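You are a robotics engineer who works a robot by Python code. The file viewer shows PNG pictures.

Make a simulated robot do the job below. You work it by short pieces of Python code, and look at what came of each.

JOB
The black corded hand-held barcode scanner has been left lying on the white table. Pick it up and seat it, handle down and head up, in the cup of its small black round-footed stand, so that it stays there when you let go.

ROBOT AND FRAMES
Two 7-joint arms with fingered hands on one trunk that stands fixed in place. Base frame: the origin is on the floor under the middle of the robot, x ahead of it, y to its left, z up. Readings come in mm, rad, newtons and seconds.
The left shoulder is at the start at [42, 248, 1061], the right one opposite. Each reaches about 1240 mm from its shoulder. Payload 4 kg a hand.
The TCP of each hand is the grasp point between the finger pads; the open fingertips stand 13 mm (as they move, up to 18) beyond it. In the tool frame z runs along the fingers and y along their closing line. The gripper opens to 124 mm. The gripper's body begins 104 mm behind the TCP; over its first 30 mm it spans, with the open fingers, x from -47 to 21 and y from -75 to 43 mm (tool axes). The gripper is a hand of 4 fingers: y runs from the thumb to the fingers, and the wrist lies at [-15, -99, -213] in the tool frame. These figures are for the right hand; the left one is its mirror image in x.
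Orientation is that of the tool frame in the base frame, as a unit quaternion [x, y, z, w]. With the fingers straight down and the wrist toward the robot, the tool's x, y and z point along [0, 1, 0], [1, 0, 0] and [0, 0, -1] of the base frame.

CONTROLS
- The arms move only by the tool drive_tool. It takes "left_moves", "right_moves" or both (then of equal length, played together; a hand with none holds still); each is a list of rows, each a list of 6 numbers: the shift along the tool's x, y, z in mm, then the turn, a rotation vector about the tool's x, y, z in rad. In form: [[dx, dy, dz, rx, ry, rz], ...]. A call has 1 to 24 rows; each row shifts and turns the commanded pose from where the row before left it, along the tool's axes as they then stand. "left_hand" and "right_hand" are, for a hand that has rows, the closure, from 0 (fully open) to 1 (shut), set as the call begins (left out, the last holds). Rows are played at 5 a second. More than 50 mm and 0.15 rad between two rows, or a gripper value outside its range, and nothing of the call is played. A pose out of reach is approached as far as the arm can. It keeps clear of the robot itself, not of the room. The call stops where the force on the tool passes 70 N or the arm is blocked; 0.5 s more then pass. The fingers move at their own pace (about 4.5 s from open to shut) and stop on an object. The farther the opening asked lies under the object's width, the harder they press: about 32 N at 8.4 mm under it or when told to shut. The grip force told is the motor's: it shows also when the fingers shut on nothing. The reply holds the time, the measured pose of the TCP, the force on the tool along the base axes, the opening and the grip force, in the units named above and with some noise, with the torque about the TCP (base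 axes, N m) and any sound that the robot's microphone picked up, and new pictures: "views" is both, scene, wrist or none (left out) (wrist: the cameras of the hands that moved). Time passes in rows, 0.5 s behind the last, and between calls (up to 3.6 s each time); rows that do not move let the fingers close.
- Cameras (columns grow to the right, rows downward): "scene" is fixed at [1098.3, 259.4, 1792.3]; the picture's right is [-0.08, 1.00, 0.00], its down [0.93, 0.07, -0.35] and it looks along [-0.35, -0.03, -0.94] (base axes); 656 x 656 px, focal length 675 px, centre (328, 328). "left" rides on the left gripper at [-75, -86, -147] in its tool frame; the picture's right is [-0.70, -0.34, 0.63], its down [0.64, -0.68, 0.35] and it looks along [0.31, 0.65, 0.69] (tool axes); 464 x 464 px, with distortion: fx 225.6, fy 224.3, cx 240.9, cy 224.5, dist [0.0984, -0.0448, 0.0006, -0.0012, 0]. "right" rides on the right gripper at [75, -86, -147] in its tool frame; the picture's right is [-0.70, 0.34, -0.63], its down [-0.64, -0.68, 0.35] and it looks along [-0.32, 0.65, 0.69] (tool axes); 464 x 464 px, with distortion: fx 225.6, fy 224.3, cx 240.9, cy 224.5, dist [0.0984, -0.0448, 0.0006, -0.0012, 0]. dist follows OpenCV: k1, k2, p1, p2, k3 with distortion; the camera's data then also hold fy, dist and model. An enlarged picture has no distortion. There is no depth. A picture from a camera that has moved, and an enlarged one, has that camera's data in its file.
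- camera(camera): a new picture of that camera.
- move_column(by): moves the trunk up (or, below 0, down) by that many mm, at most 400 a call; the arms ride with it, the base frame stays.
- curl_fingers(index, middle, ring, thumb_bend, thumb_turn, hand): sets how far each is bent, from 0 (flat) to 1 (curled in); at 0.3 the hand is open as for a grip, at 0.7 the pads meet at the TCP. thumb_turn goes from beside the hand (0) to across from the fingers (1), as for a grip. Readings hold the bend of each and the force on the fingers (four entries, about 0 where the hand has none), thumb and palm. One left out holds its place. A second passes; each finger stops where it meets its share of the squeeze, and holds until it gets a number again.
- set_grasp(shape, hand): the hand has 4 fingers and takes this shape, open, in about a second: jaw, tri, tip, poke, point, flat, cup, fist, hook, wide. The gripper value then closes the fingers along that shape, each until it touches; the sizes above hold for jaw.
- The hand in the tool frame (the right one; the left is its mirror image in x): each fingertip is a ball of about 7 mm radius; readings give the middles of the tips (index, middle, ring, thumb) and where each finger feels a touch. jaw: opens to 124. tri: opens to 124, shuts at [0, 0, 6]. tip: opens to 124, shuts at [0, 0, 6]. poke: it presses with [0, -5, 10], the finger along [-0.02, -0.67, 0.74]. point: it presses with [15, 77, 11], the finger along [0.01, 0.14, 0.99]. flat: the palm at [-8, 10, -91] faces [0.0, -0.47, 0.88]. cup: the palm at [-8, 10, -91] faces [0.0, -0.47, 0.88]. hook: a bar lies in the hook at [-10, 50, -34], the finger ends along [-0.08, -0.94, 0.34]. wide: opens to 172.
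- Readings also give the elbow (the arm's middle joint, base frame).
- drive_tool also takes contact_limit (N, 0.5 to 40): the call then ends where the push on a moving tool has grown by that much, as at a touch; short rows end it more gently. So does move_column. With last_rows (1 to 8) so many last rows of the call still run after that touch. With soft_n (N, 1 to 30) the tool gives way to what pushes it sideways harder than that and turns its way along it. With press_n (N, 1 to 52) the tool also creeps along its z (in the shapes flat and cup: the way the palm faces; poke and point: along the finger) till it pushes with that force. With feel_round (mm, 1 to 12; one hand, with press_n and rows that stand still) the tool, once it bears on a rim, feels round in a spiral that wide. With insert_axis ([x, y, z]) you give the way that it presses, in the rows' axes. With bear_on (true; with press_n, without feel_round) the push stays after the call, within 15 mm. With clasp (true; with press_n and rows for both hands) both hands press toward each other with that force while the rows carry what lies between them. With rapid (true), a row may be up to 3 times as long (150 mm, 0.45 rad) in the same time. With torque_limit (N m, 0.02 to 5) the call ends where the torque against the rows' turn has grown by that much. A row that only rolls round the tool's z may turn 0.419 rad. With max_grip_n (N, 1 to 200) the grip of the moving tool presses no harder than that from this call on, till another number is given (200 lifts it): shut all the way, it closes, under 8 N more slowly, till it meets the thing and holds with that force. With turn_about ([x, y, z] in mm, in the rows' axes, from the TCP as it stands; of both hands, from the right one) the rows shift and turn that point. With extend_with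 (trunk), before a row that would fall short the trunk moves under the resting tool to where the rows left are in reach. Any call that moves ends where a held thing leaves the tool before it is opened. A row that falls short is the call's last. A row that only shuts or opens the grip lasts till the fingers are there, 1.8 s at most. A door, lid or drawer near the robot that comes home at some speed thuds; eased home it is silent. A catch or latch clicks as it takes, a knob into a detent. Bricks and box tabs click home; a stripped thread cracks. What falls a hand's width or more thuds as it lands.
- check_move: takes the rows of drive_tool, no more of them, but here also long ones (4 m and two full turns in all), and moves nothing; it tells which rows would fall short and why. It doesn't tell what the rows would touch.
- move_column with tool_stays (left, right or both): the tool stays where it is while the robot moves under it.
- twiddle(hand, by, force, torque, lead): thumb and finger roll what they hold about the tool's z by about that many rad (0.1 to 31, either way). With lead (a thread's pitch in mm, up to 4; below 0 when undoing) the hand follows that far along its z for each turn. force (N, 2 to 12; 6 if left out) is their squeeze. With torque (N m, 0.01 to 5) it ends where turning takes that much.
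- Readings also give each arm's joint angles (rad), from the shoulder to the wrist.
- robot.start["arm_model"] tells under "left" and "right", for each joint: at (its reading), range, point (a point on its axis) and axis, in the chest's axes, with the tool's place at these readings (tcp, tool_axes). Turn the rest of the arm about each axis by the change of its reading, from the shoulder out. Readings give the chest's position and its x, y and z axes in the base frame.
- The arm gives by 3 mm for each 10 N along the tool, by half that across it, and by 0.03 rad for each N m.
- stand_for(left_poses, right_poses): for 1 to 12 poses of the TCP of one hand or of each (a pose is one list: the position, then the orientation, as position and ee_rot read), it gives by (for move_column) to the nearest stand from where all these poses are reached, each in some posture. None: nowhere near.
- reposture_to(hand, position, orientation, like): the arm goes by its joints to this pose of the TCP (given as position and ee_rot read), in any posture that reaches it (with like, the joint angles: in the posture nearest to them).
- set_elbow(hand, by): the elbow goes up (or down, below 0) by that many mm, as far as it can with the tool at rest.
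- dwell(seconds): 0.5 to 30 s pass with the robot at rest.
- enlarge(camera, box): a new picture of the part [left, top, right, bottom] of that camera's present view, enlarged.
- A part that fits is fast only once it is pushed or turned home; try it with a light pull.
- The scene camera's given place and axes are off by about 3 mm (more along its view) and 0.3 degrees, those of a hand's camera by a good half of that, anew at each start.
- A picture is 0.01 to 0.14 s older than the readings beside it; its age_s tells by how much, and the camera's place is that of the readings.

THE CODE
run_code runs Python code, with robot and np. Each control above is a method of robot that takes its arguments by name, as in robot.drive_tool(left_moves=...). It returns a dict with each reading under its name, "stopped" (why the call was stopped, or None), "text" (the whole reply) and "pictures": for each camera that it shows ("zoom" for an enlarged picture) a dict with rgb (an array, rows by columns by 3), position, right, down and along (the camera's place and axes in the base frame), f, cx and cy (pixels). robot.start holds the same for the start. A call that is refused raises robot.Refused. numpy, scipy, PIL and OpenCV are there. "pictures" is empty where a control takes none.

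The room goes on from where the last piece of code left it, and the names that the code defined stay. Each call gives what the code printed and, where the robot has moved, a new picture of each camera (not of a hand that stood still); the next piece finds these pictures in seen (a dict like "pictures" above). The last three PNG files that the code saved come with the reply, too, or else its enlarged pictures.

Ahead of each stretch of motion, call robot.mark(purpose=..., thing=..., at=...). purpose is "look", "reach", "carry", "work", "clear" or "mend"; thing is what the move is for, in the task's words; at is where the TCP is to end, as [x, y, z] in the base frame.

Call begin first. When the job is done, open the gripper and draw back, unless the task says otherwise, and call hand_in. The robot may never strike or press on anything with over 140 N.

Request:
begin()

```text
The code runs in /workdir/runs/start0.
clock: 0.0
left_position: [739.0, 521.1, 1100.1]
left_ee_rot: [0.707, 0.707, -0.001, -0.001]
left_ft_force: [-0.4, 0.6, 0.0]
left_moment: [-0.01, 0.02, 0.01]
left_grip_width: 123.8
left_gripper_force: 0.1
left_shape: jaw
left_bend: [0.3, 0.3, 0.3, 0.3, 0.98]
left_finger forces: [0.1, 0.0, 0.0, 0.1, 0.1, 0.1]
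left_fingertips: [[-7.2, 69.0, 5.1], [8.9, 68.9, 4.2], [26.1, 70.4, 0.0], [-0.2, -69.2, 0.8]]
left_joint angles: [1.262, 0.892, -0.279, 1.724, 0.988, -1.892, 0.311]
left_elbow: [357.6, 643.9, 946.5]
right_position: [623.9, -105.7, 1051.8]
right_ee_rot: [0.708, 0.706, -0.001, 0.0]
right_ft_force: [-0.4, -0.3, -0.6]
right_moment: [-0.01, -0.01, 0.03]
right_grip_width: 123.8
right_gripper_force: 0.0
right_shape: jaw
right_bend: [0.3, 0.3, 0.3, 0.3, 0.98]
right_finger forces: [0.0, 0.0, 0.0, 0.1, 0.0, 0.0]
right_fingertips: [[7.5, 69.1, 4.9], [-9.2, 69.3, 5.4], [-25.1, 70.2, 0.6], [0.2, -69.2, 1.0]]
right_joint angles: [1.538, 0.606, -0.871, 2.164, 1.054, -2.018, 1.197]
right_elbow: [482.1, -520.5, 1003.1]
trunk travel left (down, up): [-225.0, 253.0]
chest position: [7.9, 2.1, 1066.3]
chest axes: [[0.9873, -0.0003, -0.1586], [0.0, 1.0, -0.0018], [0.1586, 0.0018, 0.9873]]
at 0 s; pictures: scene, right, left
```

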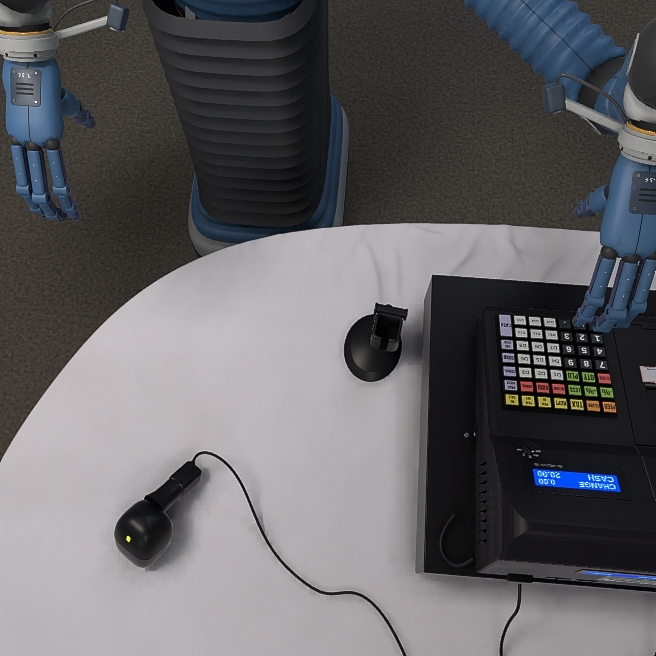

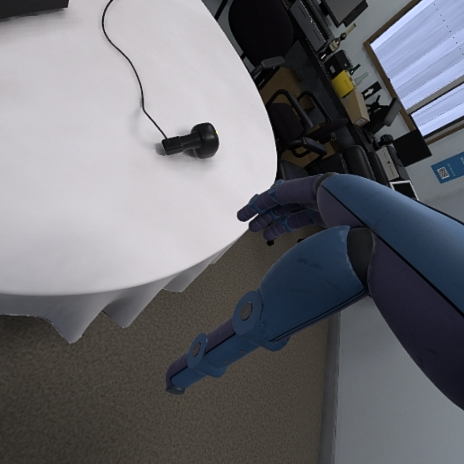

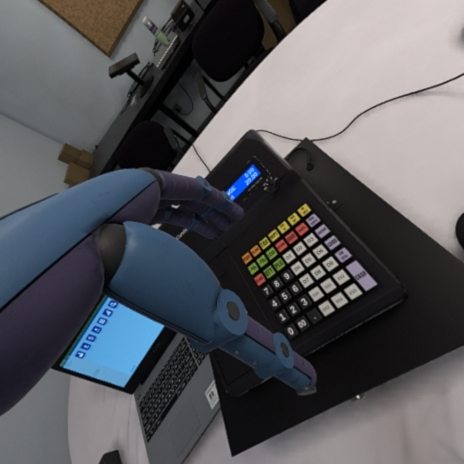

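```python
from PIL import Image
import json
print(robot.start.keys())
for k,v in robot.start['pictures'].items():
    print(k,{a:b for a,b in v.items() if a!='rgb'})
z1=robot.enlarge(camera='scene',box=[100,440,230,570+0])
z2=robot.enlarge(camera='scene',box=[325,285,435,395])
z3=robot.enlarge(camera='right',box=[145,100,235,190])
for z in (z1,z2,z3):
    print({a:b for a,b in z['pictures']['zoom'].items() if a!='rgb'}, z['pictures']['zoom']['rgb'].shape)
print(robot.start['arm_model'])
```

```text
dict_keys(['stopped', 'text', 'clock', 'left_position', 'left_ee_rot', 'left_ft_force', 'left_moment', 'left_grip_width', 'left_gripper_force', 'left_shape', 'left_bend', 'left_finger forces', 'left_fingertips', 'left_joint angles', 'left_elbow', 'right_position', 'right_ee_rot', 'right_ft_force', 'right_moment', 'right_grip_width', 'right_gripper_force', 'right_shape', 'right_bend', 'right_finger forces', 'right_fingertips', 'right_joint angles', 'right_elbow', 'trunk travel left (down, up)', 'chest position', 'chest axes', 'pictures', 'arm_model'])
scene {'position': array([1098.3,  259.4, 1792.3]), 'right': array([-0.0769,  0.997 ,  0.    ]), 'down': array([ 0.9333,  0.072 , -0.3519]), 'along': array([-0.3509, -0.0271, -0.936 ]), 'f': 674.7, 'cx': 328.0, 'cy': 328.0, 'age_s': 0.068}
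right {'position': array([ 538.8,  -29.7, 1198.7]), 'right': array([ 0.3363, -0.6972,  0.6332]), 'down': array([-0.6819, -0.6439, -0.3468]), 'along': array([ 0.6495, -0.3151, -0.6919]), 'f': 225.6, 'cx': 240.9, 'cy': 224.5, 'fy': 224.3, 'dist': array([ 0.0984, -0.0448,  0.0006, -0.0012,  0.    ]), 'model': 'radial', 'age_s': 0.065}
left {'position': array([ 654.9,  446.1, 1248.7]), 'right': array([-0.3379, -0.6969, -0.6326]), 'down': array([-0.682 ,  0.6445, -0.3457]), 'along': array([ 0.6486,  0.3146, -0.6931]), 'f': 225.6, 'cx': 240.9, 'cy': 224.5, 'fy': 224.3, 'dist': array([ 0.0984, -0.0448,  0.0006, -0.0012,  0.    ]), 'model': 'radial', 'age_s': 0.083}
{'position': array([1098.3,  259.4, 1792.3]), 'right': array([-0.0769,  0.997 ,  0.    ]), 'down': array([ 0.9333,  0.072 , -0.3519]), 'along': array([-0.3509, -0.0271, -0.936 ]), 'f': 3404.4, 'cx': 1150.5, 'cy': -565.2, 'age_s': 0.068} (656, 656, 3)
{'position': array([1098.3,  259.4, 1792.3]), 'right': array([-0.0769,  0.997 ,  0.    ]), 'down': array([ 0.9333,  0.072 , -0.3519]), 'along': array([-0.3509, -0.0271, -0.936 ]), 'f': 4023.4, 'cx': 17.9, 'cy': 256.4, 'age_s': 0.068} (656, 656, 3)
{'position': array([ 538.8,  -29.7, 1198.7]), 'right': array([ 0.3363, -0.6972,  0.6332]), 'down': array([-0.6819, -0.6439, -0.3468]), 'along': array([ 0.6495, -0.3151, -0.6919]), 'f': 1183.9, 'cx': 493.7, 'cy': 642.1, 'age_s': 0.065} (464, 464, 3)
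{'left': {'at': [1.26152, 0.89151, -0.27873, 1.72473, 0.98821, -1.89281, 0.3098], 'range': [[-1.15192, 2.96706], [-0.40143, 2.56563], [-2.56563, 2.56563], [0.03491, 2.51327], [-2.86234, 2.86234], [-2.00713, 2.00713], [-3.00197, 3.00197]], 'point': [[33.8, 160.8, 1.6], [33.8, 246.1, 1.8], [127.3, 367.5, -27.3], [363.4, 644.6, -64.0], [448.3, 626.9, 67.9], [577.0, 531.8, 352.4], [616.8, 531.9, 314.4]], 'axis': [[0.0003, -1.0, -0.0018], [0.2991, -0.0016, 0.9542], [-0.5993, -0.7785, 0.1865], [0.6316, -0.603, -0.4873], [-0.3942, 0.2915, -0.8716], [-0.2099, -0.9519, -0.2234], [-0.724, -0.0022, 0.6898]], 'slides': [False, False, False, False, False, False, False], 'tcp': [709.5, 517.4, 158.1], 'tool_axes': [[-0.0004, 1.0, 0.0028], [0.9866, 0.0, 0.1631], [0.1631, 0.0028, -0.9866]]}, 'right': {'at': [1.53798, 0.60476, -0.87057, 2.16456, 1.05418, -2.0169, 1.19747], 'range': [[-1.15192, 2.96706], [-0.40143, 2.56563], [-2.56563, 2.56563], [0.03491, 2.51327], [-2.86234, 2.86234], [-2.00713, 2.00713], [-3.00197, 3.00197]], 'point': [[33.9, -164.7, 1.0], [33.9, -250.0, 0.9], [162.2, -338.7, -2.8], [478.1, -522.6, 11.8], [499.2, -398.1, 106.7], [471.2, -124.4, 282.3], [511.1, -124.3, 244.4]], 'axis': [[0.0003, -1.0, -0.0018], [-0.0273, 0.0018, -0.9996], [0.8225, -0.5683, -0.0235], [-0.3452, -0.5316, 0.7735], [-0.0856, 0.8385, 0.5381], [0.6422, -0.3665, 0.6732], [0.7241, 0.0019, -0.6897]], 'slides': [False, False, False, False, False, False, False], 'tcp': [603.8, -108.9, 88.2], 'tool_axes': [[-0.0001, 1.0, 0.0027], [0.9866, -0.0004, 0.1632], [0.1632, 0.0027, -0.9866]]}}
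at 0 s; pictures: 002_zoom.png, 003_zoom.png, 004_zoom.png
```

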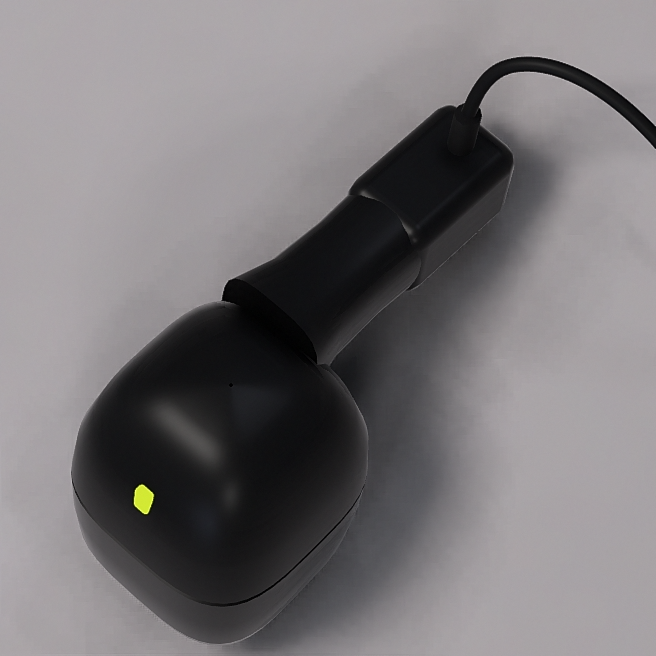

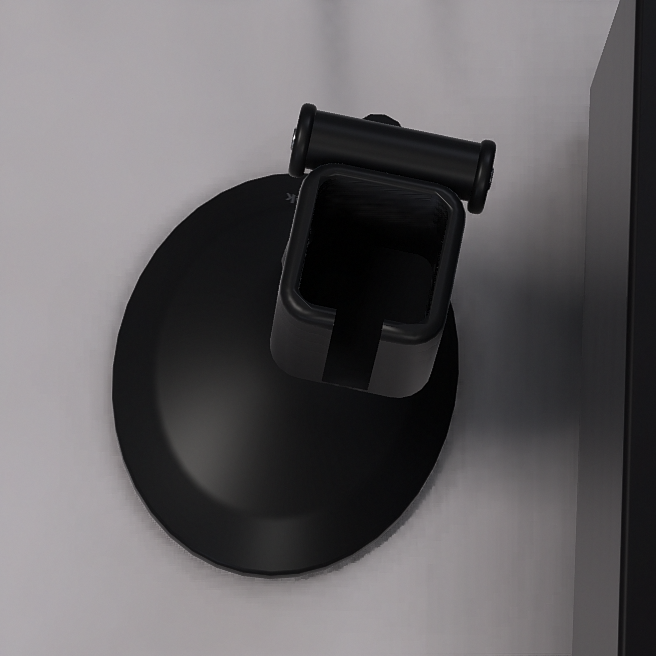

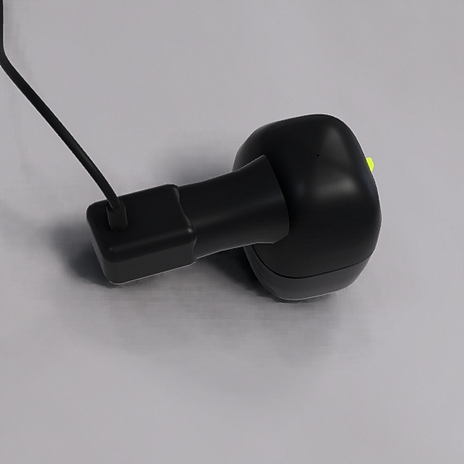

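```python
def bright(p,name,g=0.45,scale=1.5):
    a=p['rgb'].astype(float)/255
    a=np.clip(a/0.75,0,1)**g
    im=Image.fromarray((a*255).astype(np.uint8))
    if scale!=1: im=im.resize((int(im.width*scale),int(im.height*scale)),Image.LANCZOS)
    im.save(name)
Z1=z1['pictures']['zoom'];Z2=z2['pictures']['zoom'];Z3=z3['pictures']['zoom']
bright(Z1,'a.png');bright(Z2,'b.png');bright(Z3,'c.png',scale=2)
```

```text
at 0 s; pictures: a.png, b.png, c.png
```

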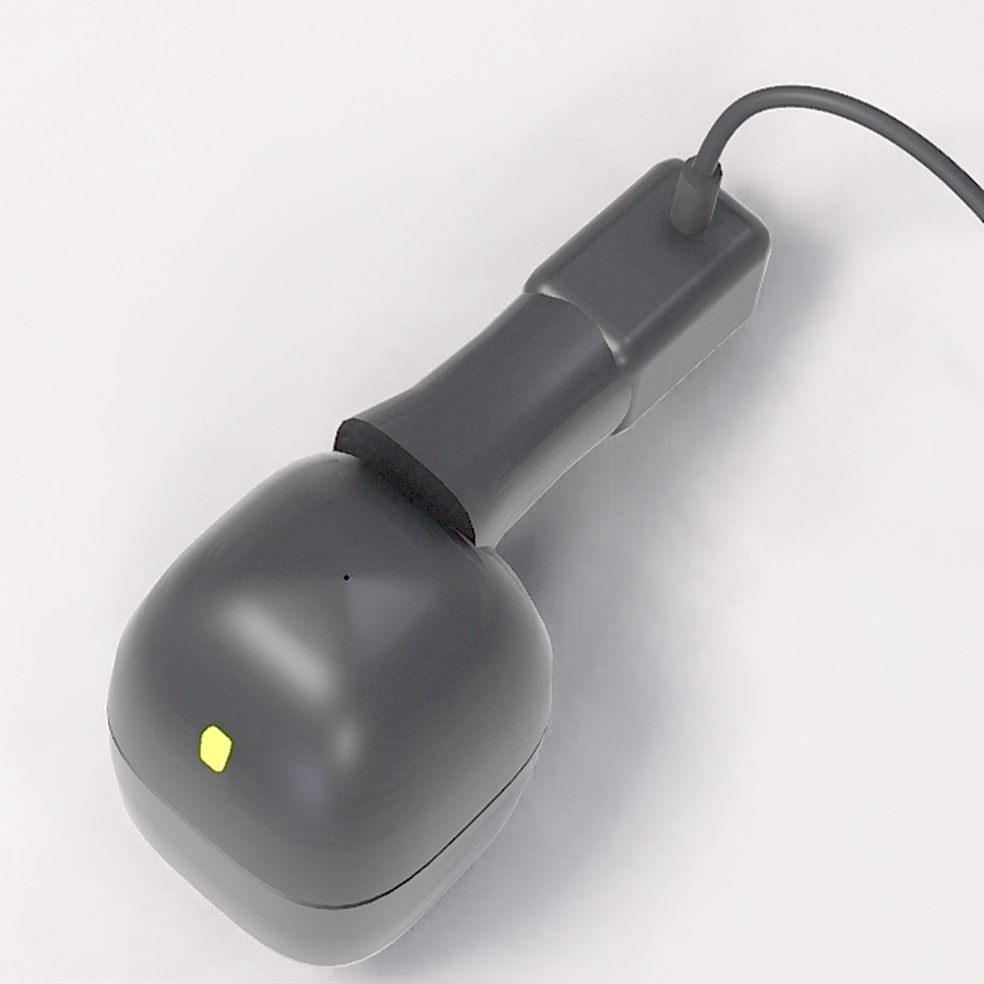

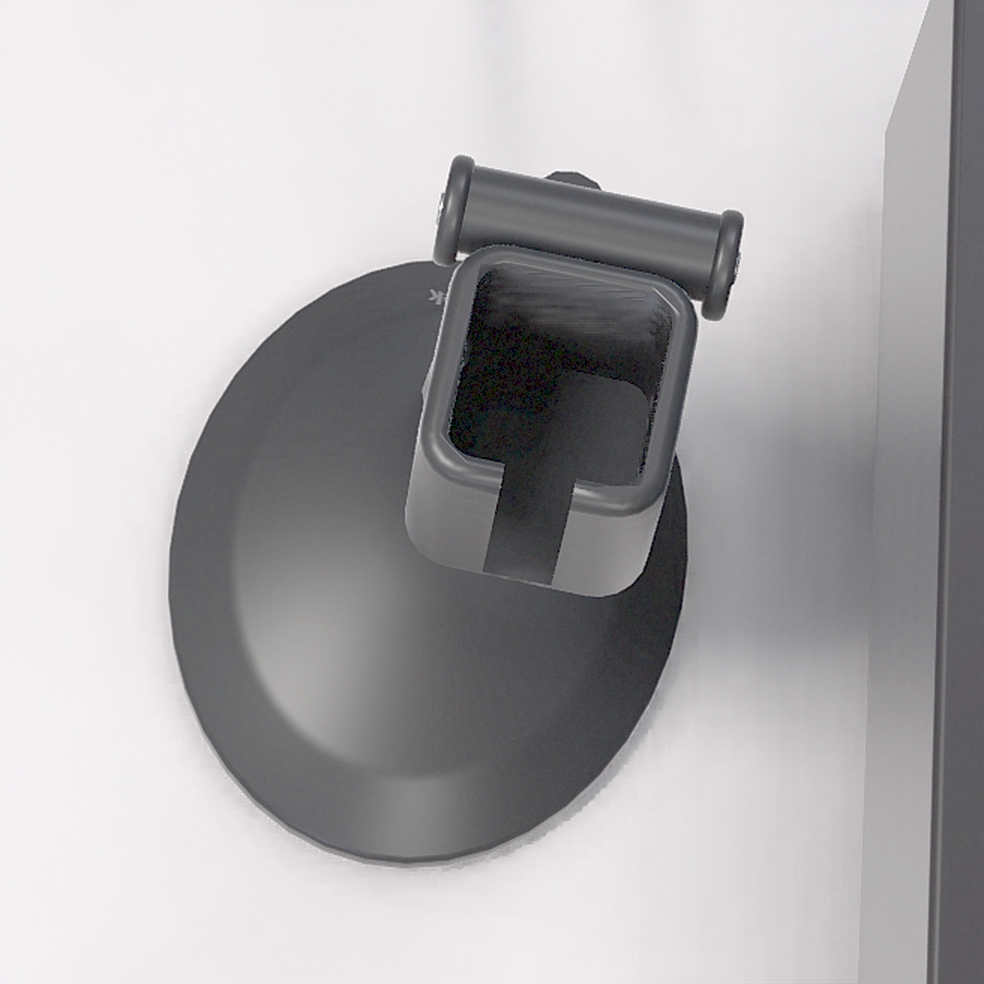

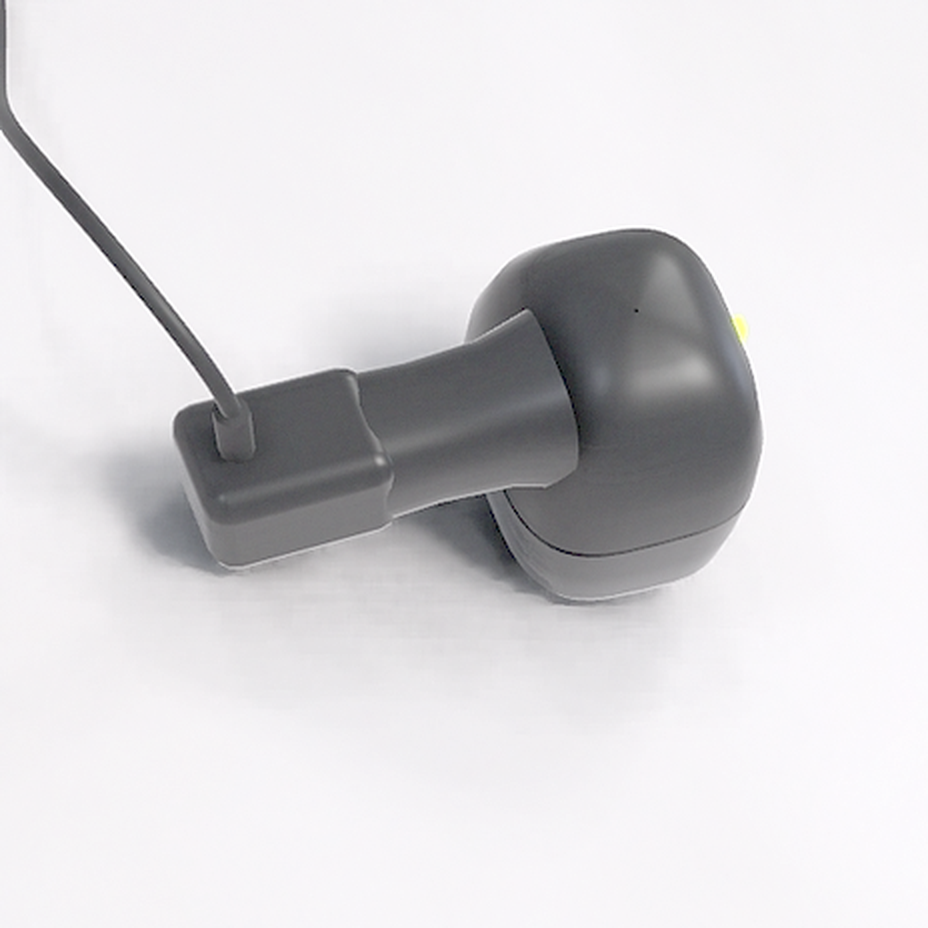

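```python
import cv2
from scipy.spatial.transform import Rotation as Rot
np.set_printoptions(precision=3,suppress=True,linewidth=150)
def ray(p,u,v):
    if 'dist' in p:
        K=np.array([[p['f'],0,p['cx']],[0,p['fy'],p['cy']],[0,0,1]])
        x,y=cv2.undistortPoints(np.array([[[u,v]]],float),K,np.array(p['dist']))[0,0]
    else:
        x=(u-p['cx'])/p['f'];y=(v-p['cy'])/p['f']
    d=x*p['right']+y*p['down']+p['along']
    return np.array(p['position'],float),d/np.linalg.norm(d)
def proj(p,X):
    X=np.atleast_2d(X)-p['position']
    c=np.stack([X@p['right'],X@p['down'],X@p['along']],1)
    if 'dist' in p:
        K=np.array([[p['f'],0,p['cx']],[0,p['fy'],p['cy']],[0,0,1]])
        return cv2.projectPoints(c,np.zeros(3),np.zeros(3),K,np.array(p['dist']))[0][:,0]
    return np.stack([p['cx']+p['f']*c[:,0]/c[:,2],p['cy']+p['f']*c[:,1]/c[:,2]],1)
def tri(*rs):
    A=np.zeros((3,3));b=np.zeros(3)
    for o,d in rs:
        M=np.eye(3)-np.outer(d,d);A+=M;b+=M@o
    X=np.linalg.solve(A,b)
    return X,[round(float(np.linalg.norm(np.cross(X-o,d))),2) for o,d in rs]
def onz(r,z):
    o,d=r;return o+d*(z-o[2])/d[2]
for n,a,c in [('pole',(346,577),(636,310)),('led',(215,748),(738,330)),('sr base',(690,218),(237,448)),('sr top',(702,172),(231,410)),
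   ('foot c1',(675,165),(182,420)),('foot c2',(762,238),(215,503)),('foot c3',(622,362),(382,462)),('foot c4',(533,285),(348,376)),('neck L',(340,425),(530,310)),('neck R',(476,540),(572,470))]:
    print(n,tri(ray(Z1,a[0]/1.5,a[1]/1.5),ray(Z3,c[0]/2,c[1]/2)))
z4=robot.enlarge(camera='left',box=[384,190,464,270]);Z4=z4['pictures']['zoom']
z5=robot.enlarge(camera='right',box=[0,0,140,140]);Z5=z5['pictures']['zoom']
z6=robot.enlarge(camera='scene',box=[280,456,480,656]);Z6=z6['pictures']['zoom']
```

```text
pole (array([1034.209,    2.01 ,  835.947]), [1.79, 1.79])
led (array([1065.113,  -17.506,  831.58 ]), [1.73, 1.73])
sr base (array([958.692,  43.668, 785.191]), [2.0, 2.0])
sr top (array([951.725,  47.785, 799.317]), [1.89, 1.89])
foot c1 (array([947.898,  47.534, 793.62 ]), [4.74, 4.74])
foot c2 (array([960.214,  47.492, 762.797]), [8.51, 8.51])
foot c3 (array([988.398,  27.517, 783.007]), [8.69, 8.69])
foot c4 (array([975.19 ,  28.976, 812.838]), [5.36, 5.36])
neck L (array([1005.585,    7.72 ,  840.093]), [8.51, 8.51])
neck R (array([1024.89 ,    0.805,  790.265]), [14.2, 14.2])
at 0 s; pictures: 005_zoom.png, 006_zoom.png, 007_zoom.png
```

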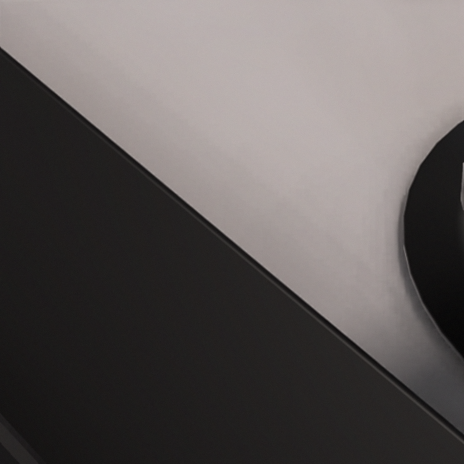

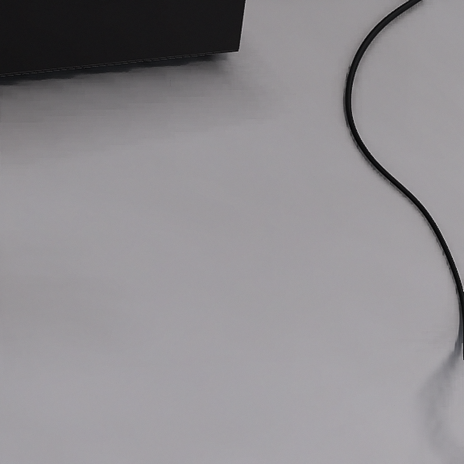

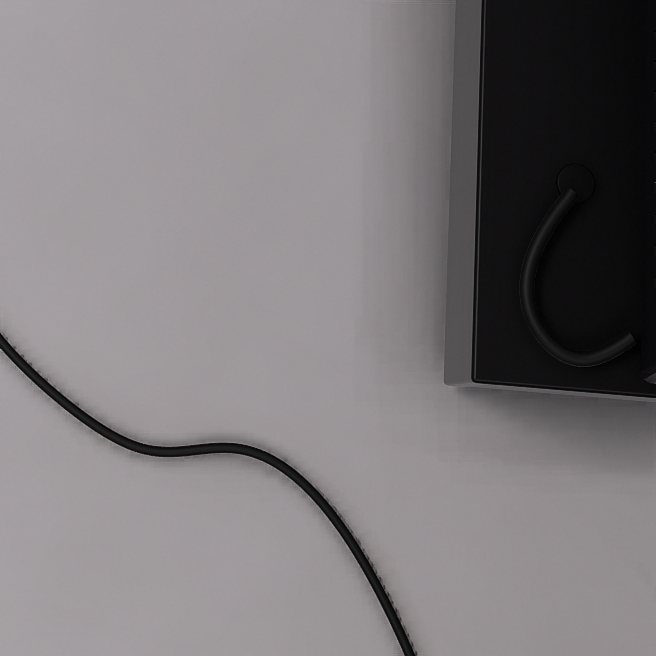

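```python
for n,a,c in [('foot c1',(760,238),(184,420)),('foot c2',(675,167),(217,503)),('foot c3',(622,360),(348,378)),('foot c4',(535,285),(382,462)),('neck L',(476,540),(530,310)),('neck R',(336,440),(572,475))]:
    print(n,tri(ray(Z1,a[0]/1.5,a[1]/1.5),ray(Z3,c[0]/2,c[1]/2)))
print('drawer corner',tri(ray(Z6,444,383),ray(Z5,239,51)))
S=robot.start['pictures']
print('drawer top corner',tri(ray(Z6,473,382),ray(S['left'],305,138)))
# cord on table
for z in (740,745,750,755,760,765):
    pts=np.array([onz(ray(Z5,u,v),z) for u,v in [(410,5),(365,50),(348,100),(365,152),(412,198),(445,255)]])
    print(z,proj(Z6,pts).round(0).tolist())
# stand base
for z in (745,750,755,760):
    pts=np.array([onz(ray(Z4,u,v),z) for u,v in [(463,120),(420,165),(404,225),(420,295),(463,358)]])
    print(z,(proj(Z2,pts)*1.5).round(0).tolist())
for z in (750,):
    for u,v in [(170,580),(688,540),(400,863),(430,260)]:
        print(onz(ray(Z2,u/1.5,v/1.5),z))
```

```text
foot c1 (array([960.562,  56.466, 778.204]), [2.02, 2.02])
foot c2 (array([948.031,  38.293, 778.846]), [1.59, 1.59])
foot c3 (array([987.998,  37.579, 797.78 ]), [1.76, 1.76])
foot c4 (array([975.217,  19.074, 798.105]), [1.51, 1.51])
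neck L (array([1024.962,   20.075,  820.35 ]), [2.36, 2.36])
neck R (array([1007.871,  -12.067,  807.9  ]), [2.21, 2.21])
drawer corner (array([1077.517,  382.178,  763.342]), [1.4, 1.4])
drawer top corner (array([1077.495,  382.05 ,  864.651]), [0.51, 0.51])
740 [[529.0, 1071.0], [448.0, 770.0], [365.0, 588.0], [274.0, 500.0], [175.0, 497.0], [68.0, 434.0]]
745 [[519.0, 1049.0], [439.0, 751.0], [357.0, 571.0], [267.0, 484.0], [169.0, 480.0], [63.0, 419.0]]
750 [[509.0, 1026.0], [430.0, 732.0], [349.0, 554.0], [259.0, 468.0], [163.0, 464.0], [58.0, 403.0]]
755 [[499.0, 1003.0], [421.0, 713.0], [341.0, 537.0], [252.0, 451.0], [156.0, 448.0], [52.0, 388.0]]
760 [[489.0, 980.0], [412.0, 693.0], [333.0, 519.0], [245.0, 435.0], [150.0, 432.0], [47.0, 372.0]]
765 [[479.0, 957.0], [403.0, 674.0], [325.0, 502.0], [238.0, 419.0], [144.0, 415.0], [42.0, 356.0]]
745 [[342.0, 902.0], [434.0, 889.0], [524.0, 835.0], [595.0, 745.0], [633.0, 647.0]]
750 [[352.0, 888.0], [444.0, 874.0], [533.0, 820.0], [604.0, 731.0], [641.0, 634.0]]
755 [[362.0, 873.0], [454.0, 859.0], [542.0, 806.0], [613.0, 717.0], [650.0, 621.0]]
760 [[373.0, 858.0], [464.0, 845.0], [551.0, 792.0], [622.0, 704.0], [658.0, 607.0]]
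[743.486 258.167 750.   ]
[728.509 352.017 750.   ]
[793.716 302.926 750.   ]
[677.102 302.062 750.   ]
at 0 s; pictures: none, as the robot has not moved
```

```python
from scipy.optimize import least_squares
from scipy.spatial import ConvexHull
def unit(v): v=np.array(v,float);return v/np.linalg.norm(v)
# head silhouettes
silA=np.array([(300,457),(250,490),(200,537),(150,595),(118,650),(108,710),(115,775),(135,825),(180,875),(240,925),(290,957),(330,966),(380,953),(430,912),(480,855),(520,800),(545,740),(552,670),(540,615),(515,572)])/1.5
silC=np.array([(470,325),(490,285),(525,253),(580,236),(640,229),(680,243),(710,285),(750,370),(762,430),(752,490),(730,545),(695,578),(640,594),(580,601),(540,585),(510,548),(492,505)])/2
def sq(a,b,c,e1,e2,n=60):
    u,v=np.meshgrid(np.linspace(-np.pi/2,np.pi/2,n),np.linspace(-np.pi,np.pi,2*n))
    f=lambda x,e:np.sign(x)*np.abs(x)**e
    return np.stack([a*f(np.cos(u),e1)*f(np.cos(v),e2),b*f(np.cos(u),e1)*f(np.sin(v),e2),c*f(np.sin(u),e1)],-1).reshape(-1,3)
def hull_d(P,q):
    h=ConvexHull(P);return (q@h.equations[:,:2].T+h.equations[:,2]).max(1)
def headpts(x):
    R=Rot.from_euler('ZY',[x[3],x[4]]).as_matrix()
    return sq(*x[5:10])@R.T+x[:3],R
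def res(x):
    P,R=headpts(x)
    off=np.array([0.45,-0.89,0])*x[10]
    pole=x[:3]+R[:,2]*x[7]
    return np.r_[hull_d(proj(Z1,P+off),silA)*0.3,hull_d(proj(Z3,P),silC)*0.5,(proj(Z1,pole+off)[0]-np.array([346,577])/1.5)*0.3,(proj(Z3,pole)[0]-np.array([636,310])/2)*0.5]
r=least_squares(res,[1045,-10,795,-0.6,0,33,35,42,0.6,0.6,0],diff_step=None,x_scale=[1,1,1,.02,.02,1,1,1,.05,.05,1])
print(r.x,np.abs(r.fun).max(),headpts(r.x)[0][:,2].min(),np.degrees(r.x[3:5]))
HX=r.x
```

```text
[1057.15   -11.609  788.75    -0.523   -0.482   32.735   36.562   52.466    0.751    0.598   -4.624] 1.3165620263471567 737.5794056948268 [-29.991 -27.643]
at 0 s; pictures: none, as the robot has not moved
```

```python
seamA=np.array([(110,725),(130,770),(160,810),(200,845),(250,882),(290,902),(330,908),(370,899),(410,876),(460,835),(510,785),(535,755),(547,730)])/1.5
seamC=np.array([(505,495),(520,522),(545,545),(580,555),(620,552),(670,541),(720,526),(740,513)])/2
def seam(x):
    R=Rot.from_euler('ZY',[np.radians(-30),x[3]]).as_matrix()
    v=np.linspace(-np.pi,np.pi,400);f=lambda x,e:np.sign(x)*np.abs(x)**e
    return np.stack([x[4]*f(np.cos(v),x[6]),x[5]*f(np.sin(v),x[6]),0*v],1)@R.T+x[:3]
Xp,_=tri(ray(Z1,346/1.5,577/1.5),ray(Z3,318,155))
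o,d=ray(Z1,346/1.5,577/1.5);offA=o+d*((Xp-o)@d)-Xp;print(offA)
r=least_squares(lambda x:np.r_[hull_d(proj(Z1,seam(x)+offA),seamA)*.3,hull_d(proj(Z3,seam(x)-offA),seamC)*.5],[1050,-8,795,-.3,32,35,.6])
print(r.x,np.abs(r.fun).max(),np.degrees(r.x[3]))
def frame(head,slope):
    h=np.radians(head);s=np.radians(slope)
    a=np.array([np.cos(s)*np.cos(h),np.cos(s)*np.sin(h),np.sin(s)]);b=np.array([-np.sin(s)*np.cos(h),-np.sin(s)*np.sin(h),np.cos(s)])
    return np.stack([b,np.cross(a,b),a],1)   # scanner frame: x back(cord), y side, z handle axis
R0=frame(-30,30);R1=Rot.from_euler('z',-7.7,degrees=True).as_matrix()
def graspR(th,sg):
    t=np.radians(th);z=-np.array([np.cos(t),0,np.sin(t)]);y=np.array([0,sg,0.]);return np.stack([np.cross(y,z),y,z],1)
def pose(p,R): return [float(v) for v in np.r_[p,Rot.from_matrix(R).as_quat()]]
for hand in ('left','right'):
  for sg in (1,-1):
    for th in (0,30,45,60,75,90):
        G=graspR(th,sg)
        ps=[pose([1050,-8,800],R0@G),pose([735,304,990],R1@G)]
        out=[]
        for q in ([ps[0]],[ps[1]],ps):
            rr=robot.stand_for(**{hand+'_poses':q});out.append(rr.get('by',rr['text']))
        print(hand,sg,th,out)
print(rr)
```

```text
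[-0.411  1.687 -0.423]
[1051.851   -7.773  792.771   -0.37    36.107   36.804    0.658] 1.1702845953239147 -21.194977352305347
left 1 0 [-200.0, -200.0, -200.0]
left 1 30 [None, 200.0, None]
left 1 45 [None, 0.0, None]
left 1 60 [None, 0.0, None]
left 1 75 [None, 0.0, None]
left 1 90 [None, 0.0, None]
left -1 0 [-200.0, None, None]
left -1 30 [None, 100.0, None]
left -1 45 [None, -100.0, None]
left -1 60 [None, 0.0, None]
left -1 75 [None, 0.0, None]
left -1 90 [None, 0.0, None]
right 1 0 [None, -200.0, None]
right 1 30 [None, -200.0, None]
right 1 45 [None, -100.0, None]
right 1 60 [None, 0.0, None]
right 1 75 [None, 0.0, None]
right 1 90 [None, 0.0, None]
right -1 0 [-200.0, None, None]
right -1 30 [-200.0, None, None]
right -1 45 [None, None, None]
right -1 60 [None, None, None]
right -1 75 [None, None, None]
right -1 90 [None, None, None]
{'stopped': None, 'text': 'by: None', 'by': None, 'pictures': {}}
at 0 s; pictures: scene
```

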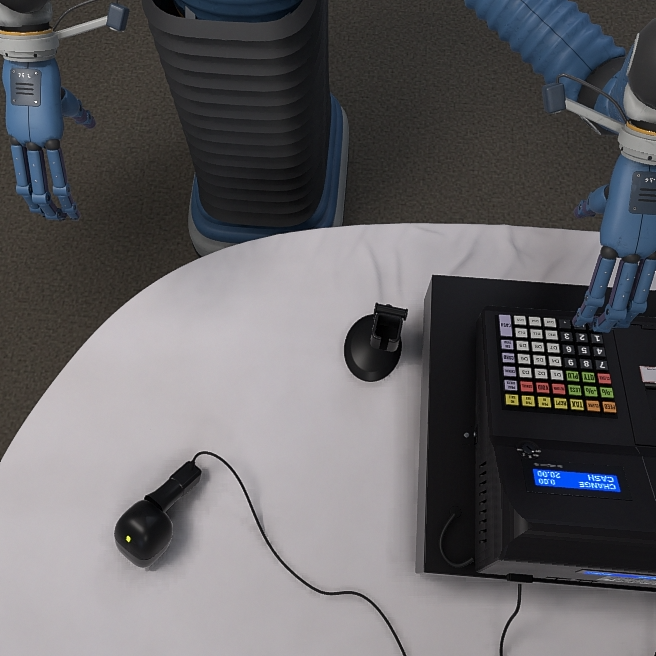

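```python
AM=robot.start['arm_model']
def rotm(ax,t):
    K=np.array([[0,-ax[2],ax[1]],[ax[2],0,-ax[0]],[-ax[1],ax[0],0]]);return np.eye(3)+np.sin(t)*K+(1-np.cos(t))*K@K
C0=np.array(robot.start['chest position']);CR0=np.array(robot.start['chest axes']).T
MM={h:{k:np.array(v,float) for k,v in AM[h].items()} for h in AM}
for h in MM: MM[h]['axis']/=np.linalg.norm(MM[h]['axis'],axis=1)[:,None]
def fk(h,q,C=C0,CR=CR0):
    m=MM[h];R=CR.copy();t=C.copy();P=[];A=[]
    for i in range(7):
        P.append(R@m['point'][i]+t);A.append(R@m['axis'][i])
        Ri=rotm(m['axis'][i],q[i]-m['at'][i]);t=t+R@(m['point'][i]-Ri@m['point'][i]);R=R@Ri
    return R@m['tcp']+t,R@m['tool_axes'].T,np.array(P),np.array(A)
for h in MM:
    p,R,P,A=fk(h,MM[h]['at']);print(p,R,P,sep='\n')
    print('pts in tool',(P[4:]-p)@R,A[4:]@R)
    q=MM[h]['at'].copy()
    for e in (0.035,0.2,0.4,0.6,1,1.5):
        q[3]=e;p,R,P,A=fk(h,q);print(e,np.linalg.norm(P[5]-P[1]))
# reach probe
for x in (1050,1100,1120,1140,1160,1200,1250):
    print(x,[robot.stand_for(left_poses=[[x,248,z,.707,.707,0,0]])['by'] for z in (600,700,800,900,1000)])
```

```text
[ 733.464  519.572 1108.934]
[[ 0.     1.     0.005]
 [ 1.    -0.     0.001]
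 [ 0.001  0.005 -1.   ]]
[[  41.524  162.893 1062.23 ]
 [  41.556  248.193 1062.273]
 [ 129.254  369.513 1018.495]
 [ 356.534  646.476  944.317]
 [ 461.276  628.988 1061.109]
 [ 633.463  534.361 1321.755]
 [ 666.73   534.381 1277.925]]
pts in tool [[ 109.354 -272.39    46.69 ]
 [  15.003  -99.026 -213.25 ]
 [  14.98   -65.96  -169.271]] [[ 0.289 -0.531  0.796]
 [-0.952 -0.243  0.184]
 [ 0.    -0.602 -0.799]]
0.035 1001.1332579078743
0.2 1002.3167562507872
0.4 994.6273924277128
0.6 977.0160977584088
1 912.833462712926
1.5 781.9928047451481
[ 618.02  -106.822 1057.813]
[[ 0.     1.     0.005]
 [ 1.    -0.     0.001]
 [ 0.001  0.005 -1.   ]]
[[  41.528 -162.608 1062.207]
 [  41.512 -247.909 1062.262]
 [ 167.596 -336.654 1038.42 ]
 [ 481.8   -520.622 1003.064]
 [ 517.683 -395.958 1093.188]
 [ 517.889 -121.933 1270.506]
 [ 551.271 -121.913 1226.759]]
pts in tool [[-289.139 -100.052  -36.094]
 [ -14.956  -99.131 -213.163]
 [ -14.964  -65.954 -169.263]] [[ 0.84   0.003 -0.543]
 [-0.365  0.744 -0.56 ]
 [-0.     0.602  0.799]]
0.035 1001.1642677412536
0.2 1002.3357238311767
0.4 994.6320130675168
0.6 977.0069516401289
1 912.7994784259987
1.5 781.933844426338
1050 [-200.0, -200.0, -200.0, -100.0, 0.0]
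1100 [-200.0, -200.0, -200.0, -100.0, None]
1120 [-200.0, -200.0, -200.0, None, None]
1140 [-200.0, -200.0, None, None, None]
1160 [None, None, None, None, None]
1200 [None, None, None, None, None]
1250 [None, None, None, None, None]
at 0 s; pictures: scene
```

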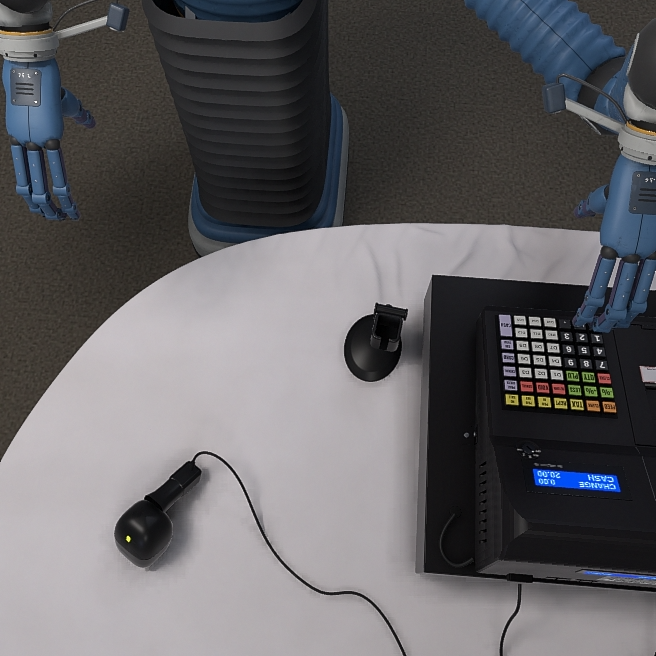

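```python
def cur(r,h): return np.array(r[h+'_position'],float),Rot.from_quat(r[h+'_ee_rot']).as_matrix()
def row(p0,Ra,p1,Rb): return [float(v) for v in np.r_[Ra.T@(np.array(p1)-p0),Rot.from_matrix(Ra.T@Rb).as_rotvec()]]
pL,RL=cur(robot.start,'left');pR,RR=cur(robot.start,'right')
for x,z in ((1000,800),(1050,800),(1080,800),(1100,800),(1130,800),(1160,800),(1100,1000)):
    rr=robot.check_move(left_moves=[row(pL,RL,[x,248,z],RL)]);print(x,z,rr['text'])
print(rr)
```

```text
1000 800 every row is in reach
left fingertips at the last pose, as now bent (base frame): [[1069.0, 239.0, 799.0], [1069.0, 256.0, 799.0], [1070.0, 273.0, 804.0], [931.0, 247.0, 803.0]]
1050 800 every row is in reach
left fingertips at the last pose, as now bent (base frame): [[1119.0, 239.0, 799.0], [1119.0, 256.0, 799.0], [1120.0, 273.0, 804.0], [981.0, 247.0, 803.0]]
1080 800 every row is in reach
left fingertips at the last pose, as now bent (base frame): [[1149.0, 239.0, 799.0], [1149.0, 256.0, 799.0], [1150.0, 273.0, 804.0], [1011.0, 247.0, 803.0]]
1100 800 every row is in reach
left fingertips at the last pose, as now bent (base frame): [[1169.0, 239.0, 799.0], [1169.0, 256.0, 799.0], [1170.0, 273.0, 804.0], [1031.0, 247.0, 803.0]]
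1130 800 every row is in reach
left fingertips at the last pose, as now bent (base frame): [[1199.0, 239.0, 799.0], [1199.0, 256.0, 799.0], [1200.0, 273.0, 804.0], [1061.0, 247.0, 803.0]]
1160 800 left hand would fall short: row 1 (row 1: the arm is stretched; short by 25.0 mm and 0.0 rad; the last pose is in reach with the trunk moved by -100.0 mm; with extend_with the robot looks for a place from which the rows are in reach)
left fingertips at the last pose, as now bent (base frame): [[1229.0, 239.0, 799.0], [1229.0, 256.0, 799.0], [1230.0, 273.0, 804.0], [1091.0, 247.0, 803.0]]
1100 1000 every row is in reach
left fingertips at the last pose, as now bent (base frame): [[1169.0, 239.0, 999.0], [1169.0, 256.0, 999.0], [1170.0, 273.0, 1004.0], [1031.0, 247.0, 1003.0]]
{'stopped': None, 'text': 'every row is in reach\nleft fingertips at the last pose, as now bent (base frame): [[1169.0, 239.0, 999.0], [1169.0, 256.0, 999.0], [1170.0, 273.0, 1004.0], [1031.0, 247.0, 1003.0]]', 'every row is in reach': '', 'left fingertips at the last pose, as now bent (base frame)': [[1169.0, 239.0, 999.0], [1169.0, 256.0, 999.0], [1170.0, 273.0, 1004.0], [1031.0, 247.0, 1003.0]], 'pictures': {}}
at 0 s; pictures: scene
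```

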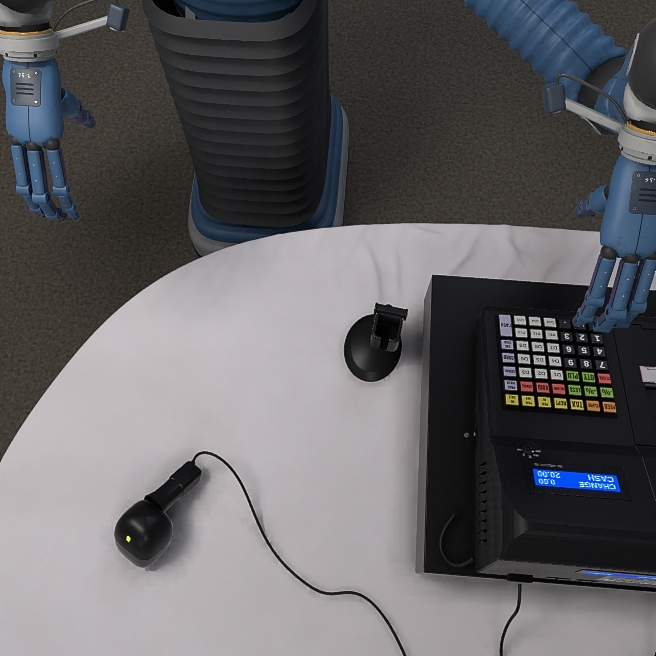

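```python
import time
def ik(h,p,R,q0,C=C0,CR=CR0,it=60,center=0.15):
    m=MM[h];lo,hi=m['range'][:,0],m['range'][:,1];q=np.array(q0,float)
    for k in range(it):
        pp,RR_,P,A=fk(h,q,C,CR)
        e=np.r_[(p-pp)/400,Rot.from_matrix(R@RR_.T).as_rotvec()]
        J=np.vstack([np.cross(A,pp-P).T/400,A.T])
        n=np.linalg.norm(e)
        if n>0.5: e*=0.5/n
        Ji=J.T@np.linalg.inv(J@J.T+1e-4*np.eye(6))
        g=np.exp(-(q-lo)*4)-np.exp(-(hi-q)*4)
        dq=Ji@e+(center if k<it-8 else 0)*(np.eye(7)-Ji@J)@g
        s=np.abs(dq).max()
        if s>0.4:dq*=0.4/s
        q=np.clip(q+dq,lo,hi)
    return q,n
def margin(h,q): m=MM[h];return np.minimum(q-m['range'][:,0],m['range'][:,1]-q)
# quick geometric screen
def screen(h,p,R,S):
    w=p+R@np.array([15 if h=='left' else -15,-99,-213]);f=R@np.array([0,.602,.799])
    d=np.linalg.norm(w-S);ang=np.degrees(np.arccos(f@(w-S)/d))
    al=np.degrees(np.arccos(np.clip((d*d+482**2-521**2)/(2*d*482),-1,1)))
    return round(d),round(ang),round(al),round(w[2])
SH={'left':np.array([41.5,248,1062]),'right':np.array([41.5,-248,1062])}
for h in ('left','right'):
  for sg in (1,-1):
    for nm,p0,p1,ths,phs in (('neck',[1009,13,798],[735,304,935],(-30,0,20,40),(-60,-30,0,30,60)),('head',[1050,-7,797],[725,304,975],(0,15,30,45,60),(0,))):
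      for ph in phs:
        for th in ths:
            G=Rot.from_euler('z',ph,degrees=True).as_matrix()@graspR(th,sg)
            a=screen(h,np.array(p0),R0@G,SH[h]);b=screen(h,np.array(p1),R1@G,SH[h])
            ok=a[0]<1080 and b[0]<1080 and a[1]-a[2]<112 and b[1]-b[2]<112
            if ok: print(h,sg,nm,'ph',ph,'th',th,a,b)
```

```text
left 1 neck ph -60 th -30 (1045, 108, 0, 760) (727, 92, 46, 841)
left 1 neck ph -30 th -30 (961, 89, 17, 852) (827, 115, 36, 841)
left 1 neck ph -30 th 0 (1027, 102, 0, 922) (824, 116, 36, 950)
left 1 neck ph 0 th -30 (878, 65, 30, 917) (901, 137, 27, 841)
left 1 neck ph 0 th 20 (1009, 93, 0, 1010) (877, 135, 30, 1022)
left 1 neck ph 0 th 40 (1078, 107, 0, 1005) (835, 126, 35, 1083)
left 1 head ph 0 th 0 (987, 79, 11, 989) (887, 140, 29, 990)
left 1 head ph 0 th 15 (1035, 89, 0, 1007) (873, 137, 31, 1045)
left -1 neck ph -60 th 40 (1051, 94, 0, 1010) (853, 144, 33, 1060)
left -1 neck ph 0 th 40 (996, 89, 7, 1010) (888, 139, 29, 1060)
left -1 neck ph 30 th -30 (840, 53, 35, 828) (882, 134, 30, 816)
left -1 neck ph 30 th 0 (893, 70, 28, 907) (894, 135, 28, 920)
left -1 neck ph 30 th 20 (955, 85, 19, 938) (878, 130, 30, 994)
left -1 neck ph 30 th 40 (1026, 101, 0, 947) (843, 122, 34, 1060)
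left -1 neck ph 60 th -30 (913, 79, 26, 741) (806, 111, 38, 816)
left -1 neck ph 60 th 0 (967, 92, 16, 808) (811, 111, 38, 920)
left -1 neck ph 60 th 20 (1023, 105, 0, 842) (794, 107, 39, 994)
left -1 head ph 0 th 45 (1059, 93, 0, 1007) (868, 138, 31, 1115)
right 1 neck ph 0 th -30 (974, 94, 14, 892) (989, 109, 10, 816)
right 1 neck ph 0 th 0 (1004, 101, 0, 975) (998, 110, 6, 920)
right 1 neck ph 0 th 20 (1043, 110, 0, 1005) (984, 106, 12, 994)
right 1 head ph 0 th 0 (1034, 100, 0, 974) (984, 109, 12, 960)
right 1 head ph 0 th 15 (1063, 106, 0, 999) (977, 107, 14, 1016)
right -1 neck ph -60 th 0 (1054, 88, 0, 972) (957, 125, 18, 950)
at 0 s; pictures: none, as the robot has not moved
```

```python
import re
def probe(x,z):
    t=robot.check_move(left_moves=[row(pL,RL,[x,233,z],RL)])['text'].split('\n')[0]
    if t.startswith('every'): return 0
    m=re.search(r'trunk moved by (-?[\d.]+)',t);return float(m.group(1)) if m else None
for z in (600,800,1000):
    print(z,[(x,probe(x,z)) for x in range(1120,1300,15)])
for th in (-20,-10,0):
    G=graspR(th,1)
    print(th,robot.check_move(right_moves=[row(pR,RR,[1006,17,797],R0@G),row(np.array([1006,17,797]),R0@G,[735,304,1000],R1@G)])['text'])
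```

```text
600 [(1120, -50.0), (1135, -50.0), (1150, -100.0), (1165, -150.0), (1180, -150.0), (1195, -200.0), (1210, None), (1225, None), (1240, None), (1255, None), (1270, None), (1285, None)]
800 [(1120, 0), (1135, 0), (1150, -50.0), (1165, -100.0), (1180, -150.0), (1195, None), (1210, None), (1225, None), (1240, None), (1255, None), (1270, None), (1285, None)]
1000 [(1120, 0), (1135, -50.0), (1150, None), (1165, None), (1180, None), (1195, None), (1210, None), (1225, None), (1240, None), (1255, None), (1270, None), (1285, None)]
-20 right hand would fall short: row 2 (row 2: joint 2 at its end (1 is at the shoulder); short by 420.0 mm and 2.653 rad; another posture of the arm reaches the last pose; with extend_with the robot looks for a place from which the rows are in reach)
right fingertips at the last pose, as now bent (base frame): [[740.0, 372.0, 1012.0], [734.0, 373.0, 996.0], [733.0, 374.0, 978.0], [723.0, 236.0, 1002.0]]
-10 right hand would fall short: row 2 (row 2: joint 2 at its end (1 is at the shoulder); short by 428.0 mm and 2.705 rad; another posture of the arm reaches the last pose; with extend_with the robot looks for a place from which the rows are in reach)
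right fingertips at the last pose, as now bent (base frame): [[739.0, 373.0, 1011.0], [736.0, 373.0, 994.0], [738.0, 374.0, 977.0], [723.0, 236.0, 1002.0]]
0 right hand would fall short: row 2 (row 2: the arm is stretched; short by 441.0 mm and 2.775 rad; another posture of the arm reaches the last pose; with extend_with the robot looks for a place from which the rows are in reach)
right fingertips at the last pose, as now bent (base frame): [[737.0, 373.0, 1010.0], [737.0, 373.0, 993.0], [742.0, 373.0, 976.0], [723.0, 236.0, 1002.0]]
at 0 s; pictures: scene
```

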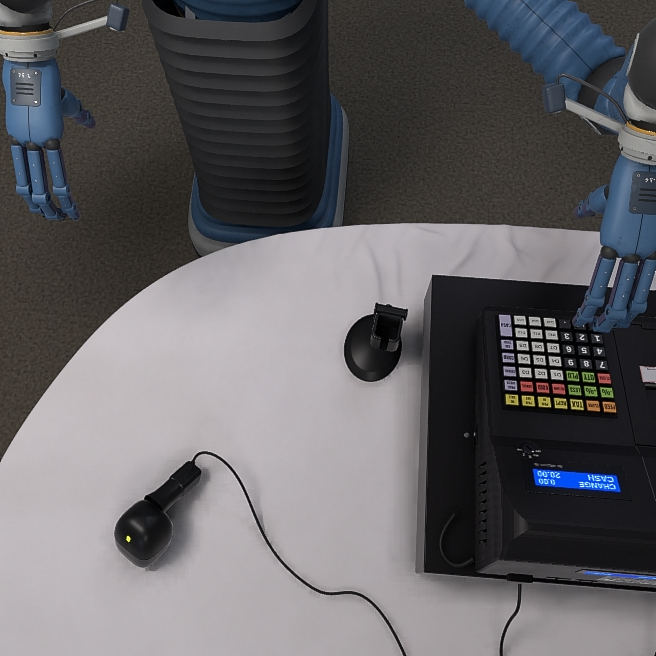

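```python
def chest(by):
    return C0+np.array([-0.33*by,0,by]),Rot.from_euler('y',-by*0.0005).as_matrix()@CR0
rng=np.random.default_rng(0)
def sols(h,p,R,C,CR,n=25):
    out=[]
    for i in range(n):
        q0=rng.uniform(MM[h]['range'][:,0],MM[h]['range'][:,1]);q0[:4]=MM[h]['at'][:4]+rng.normal(0,.5,4)
        q,e=ik(h,np.array(p,float),R,q0,C,CR,it=90)
        if e<2e-3 and not any(np.abs(q-o).max()<0.35 for o in out): out.append(q)
    return out
for by in (0,-100):
  C,CR=chest(by)
  for th in (-10,0):
    G=graspR(th,1)
    for nm,p,R in (('pick',[1006,17,797],R0@G),('place',[735,304,930],R1@G)):
        for q in sols('right',p,R,C,CR,14):
            print(by,th,nm,q,'m',margin('right',q).min().round(2),'elbow',fk('right',q,C,CR)[2][3].round())
```

```text
0 -10 pick [ 1.35  -0.399 -0.249  0.484  2.312  1.882 -0.555] m 0.0 elbow [497. -38. 921.]
0 -10 pick [ 1.701 -0.233 -1.982  0.484 -2.015  1.822 -0.14 ] m 0.17 elbow [ 539.  -95. 1036.]
0 -10 pick [ 1.389 -0.318 -0.613  0.484 -0.426 -1.939  2.669] m 0.07 elbow [512. -66. 930.]
0 -10 pick [ 1.513 -0.227 -1.227  0.484  0.282 -1.951  2.843] m 0.06 elbow [532. -98. 970.]
0 -10 place [ 1.411 -0.339 -0.804  0.296  2.361 -1.816  0.074] m 0.06 elbow [507. -50. 938.]
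0 -10 place [ 1.607 -0.323 -2.158  0.296 -2.555 -1.796 -0.132] m 0.08 elbow [519. -54. 985.]
0 0 pick [ 1.655 -0.346 -1.877  0.166 -2.037  1.805 -0.409] m 0.06 elbow [ 517.  -39. 1018.]
0 0 pick [ 1.629 -0.339 -1.577  0.174  0.792 -1.83   2.719] m 0.06 elbow [ 518.  -41. 1016.]
0 0 place [ 1.666 -0.316 -2.219  0.327 -2.602 -1.767 -0.25 ] m 0.09 elbow [ 524.  -58. 1012.]
0 0 place [ 1.623 -0.294 -1.942  0.326  0.258  1.749  2.939] m 0.06 elbow [ 525.  -64. 1000.]
0 0 place [ 1.453 -0.318 -0.901  0.327  2.344 -1.795 -0.028] m 0.08 elbow [515. -58. 954.]
-100 -10 pick [ 1.984 -0.152 -2.136  0.78  -1.729  1.871 -0.029] m 0.14 elbow [ 577. -139. 1047.]
-100 -10 place [ 1.417 -0.197 -0.856  0.753 -0.679  1.598 -2.824] m 0.18 elbow [ 555. -119.  806.]
-100 -10 place [ 1.875 -0.152 -2.09   0.753 -2.528 -1.582 -0.173] m 0.25 elbow [ 583. -138.  994.]
-100 -10 place [ 1.883 -0.157 -2.113  0.753  0.638  1.588  2.961] m 0.04 elbow [ 582. -136.  997.]
-100 -10 place [ 1.406 -0.206 -0.822  0.753  2.427 -1.608  0.33 ] m 0.2 elbow [ 553. -115.  803.]
-100 0 pick [ 1.977 -0.172 -2.136  0.666 -1.611  1.881 -0.19 ] m 0.13 elbow [ 575. -129. 1043.]
-100 0 pick [ 1.951 -0.157 -2.05   0.666  1.44  -1.913  2.949] m 0.05 elbow [ 578. -135. 1033.]
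-100 0 place [ 1.936 -0.169 -2.152  0.737 -2.57  -1.581 -0.266] m 0.23 elbow [ 578. -130. 1022.]
-100 0 place [ 1.459 -0.206 -0.835  0.737 -0.804  1.642 -2.903] m 0.1 elbow [ 561. -115.  828.]
-100 0 place [ 1.91  -0.154 -2.076  0.737  0.492  1.565  2.904] m 0.1 elbow [ 581. -137. 1012.]
at 0 s; pictures: none, as the robot has not moved
```

```python
Z7=robot.enlarge(camera='scene',box=[362,298,418,354])['pictures']['zoom']
Z8=robot.enlarge(camera='left',box=[424,200,464,240])['pictures']['zoom']
Z9=robot.enlarge(camera='scene',box=[140,450,210,520])['pictures']['zoom']
bright(Z7,'a.png');bright(Z8,'b.png',scale=2);bright(Z9,'c.png')
```

```text
at 0 s; pictures: a.png, b.png, c.png
```

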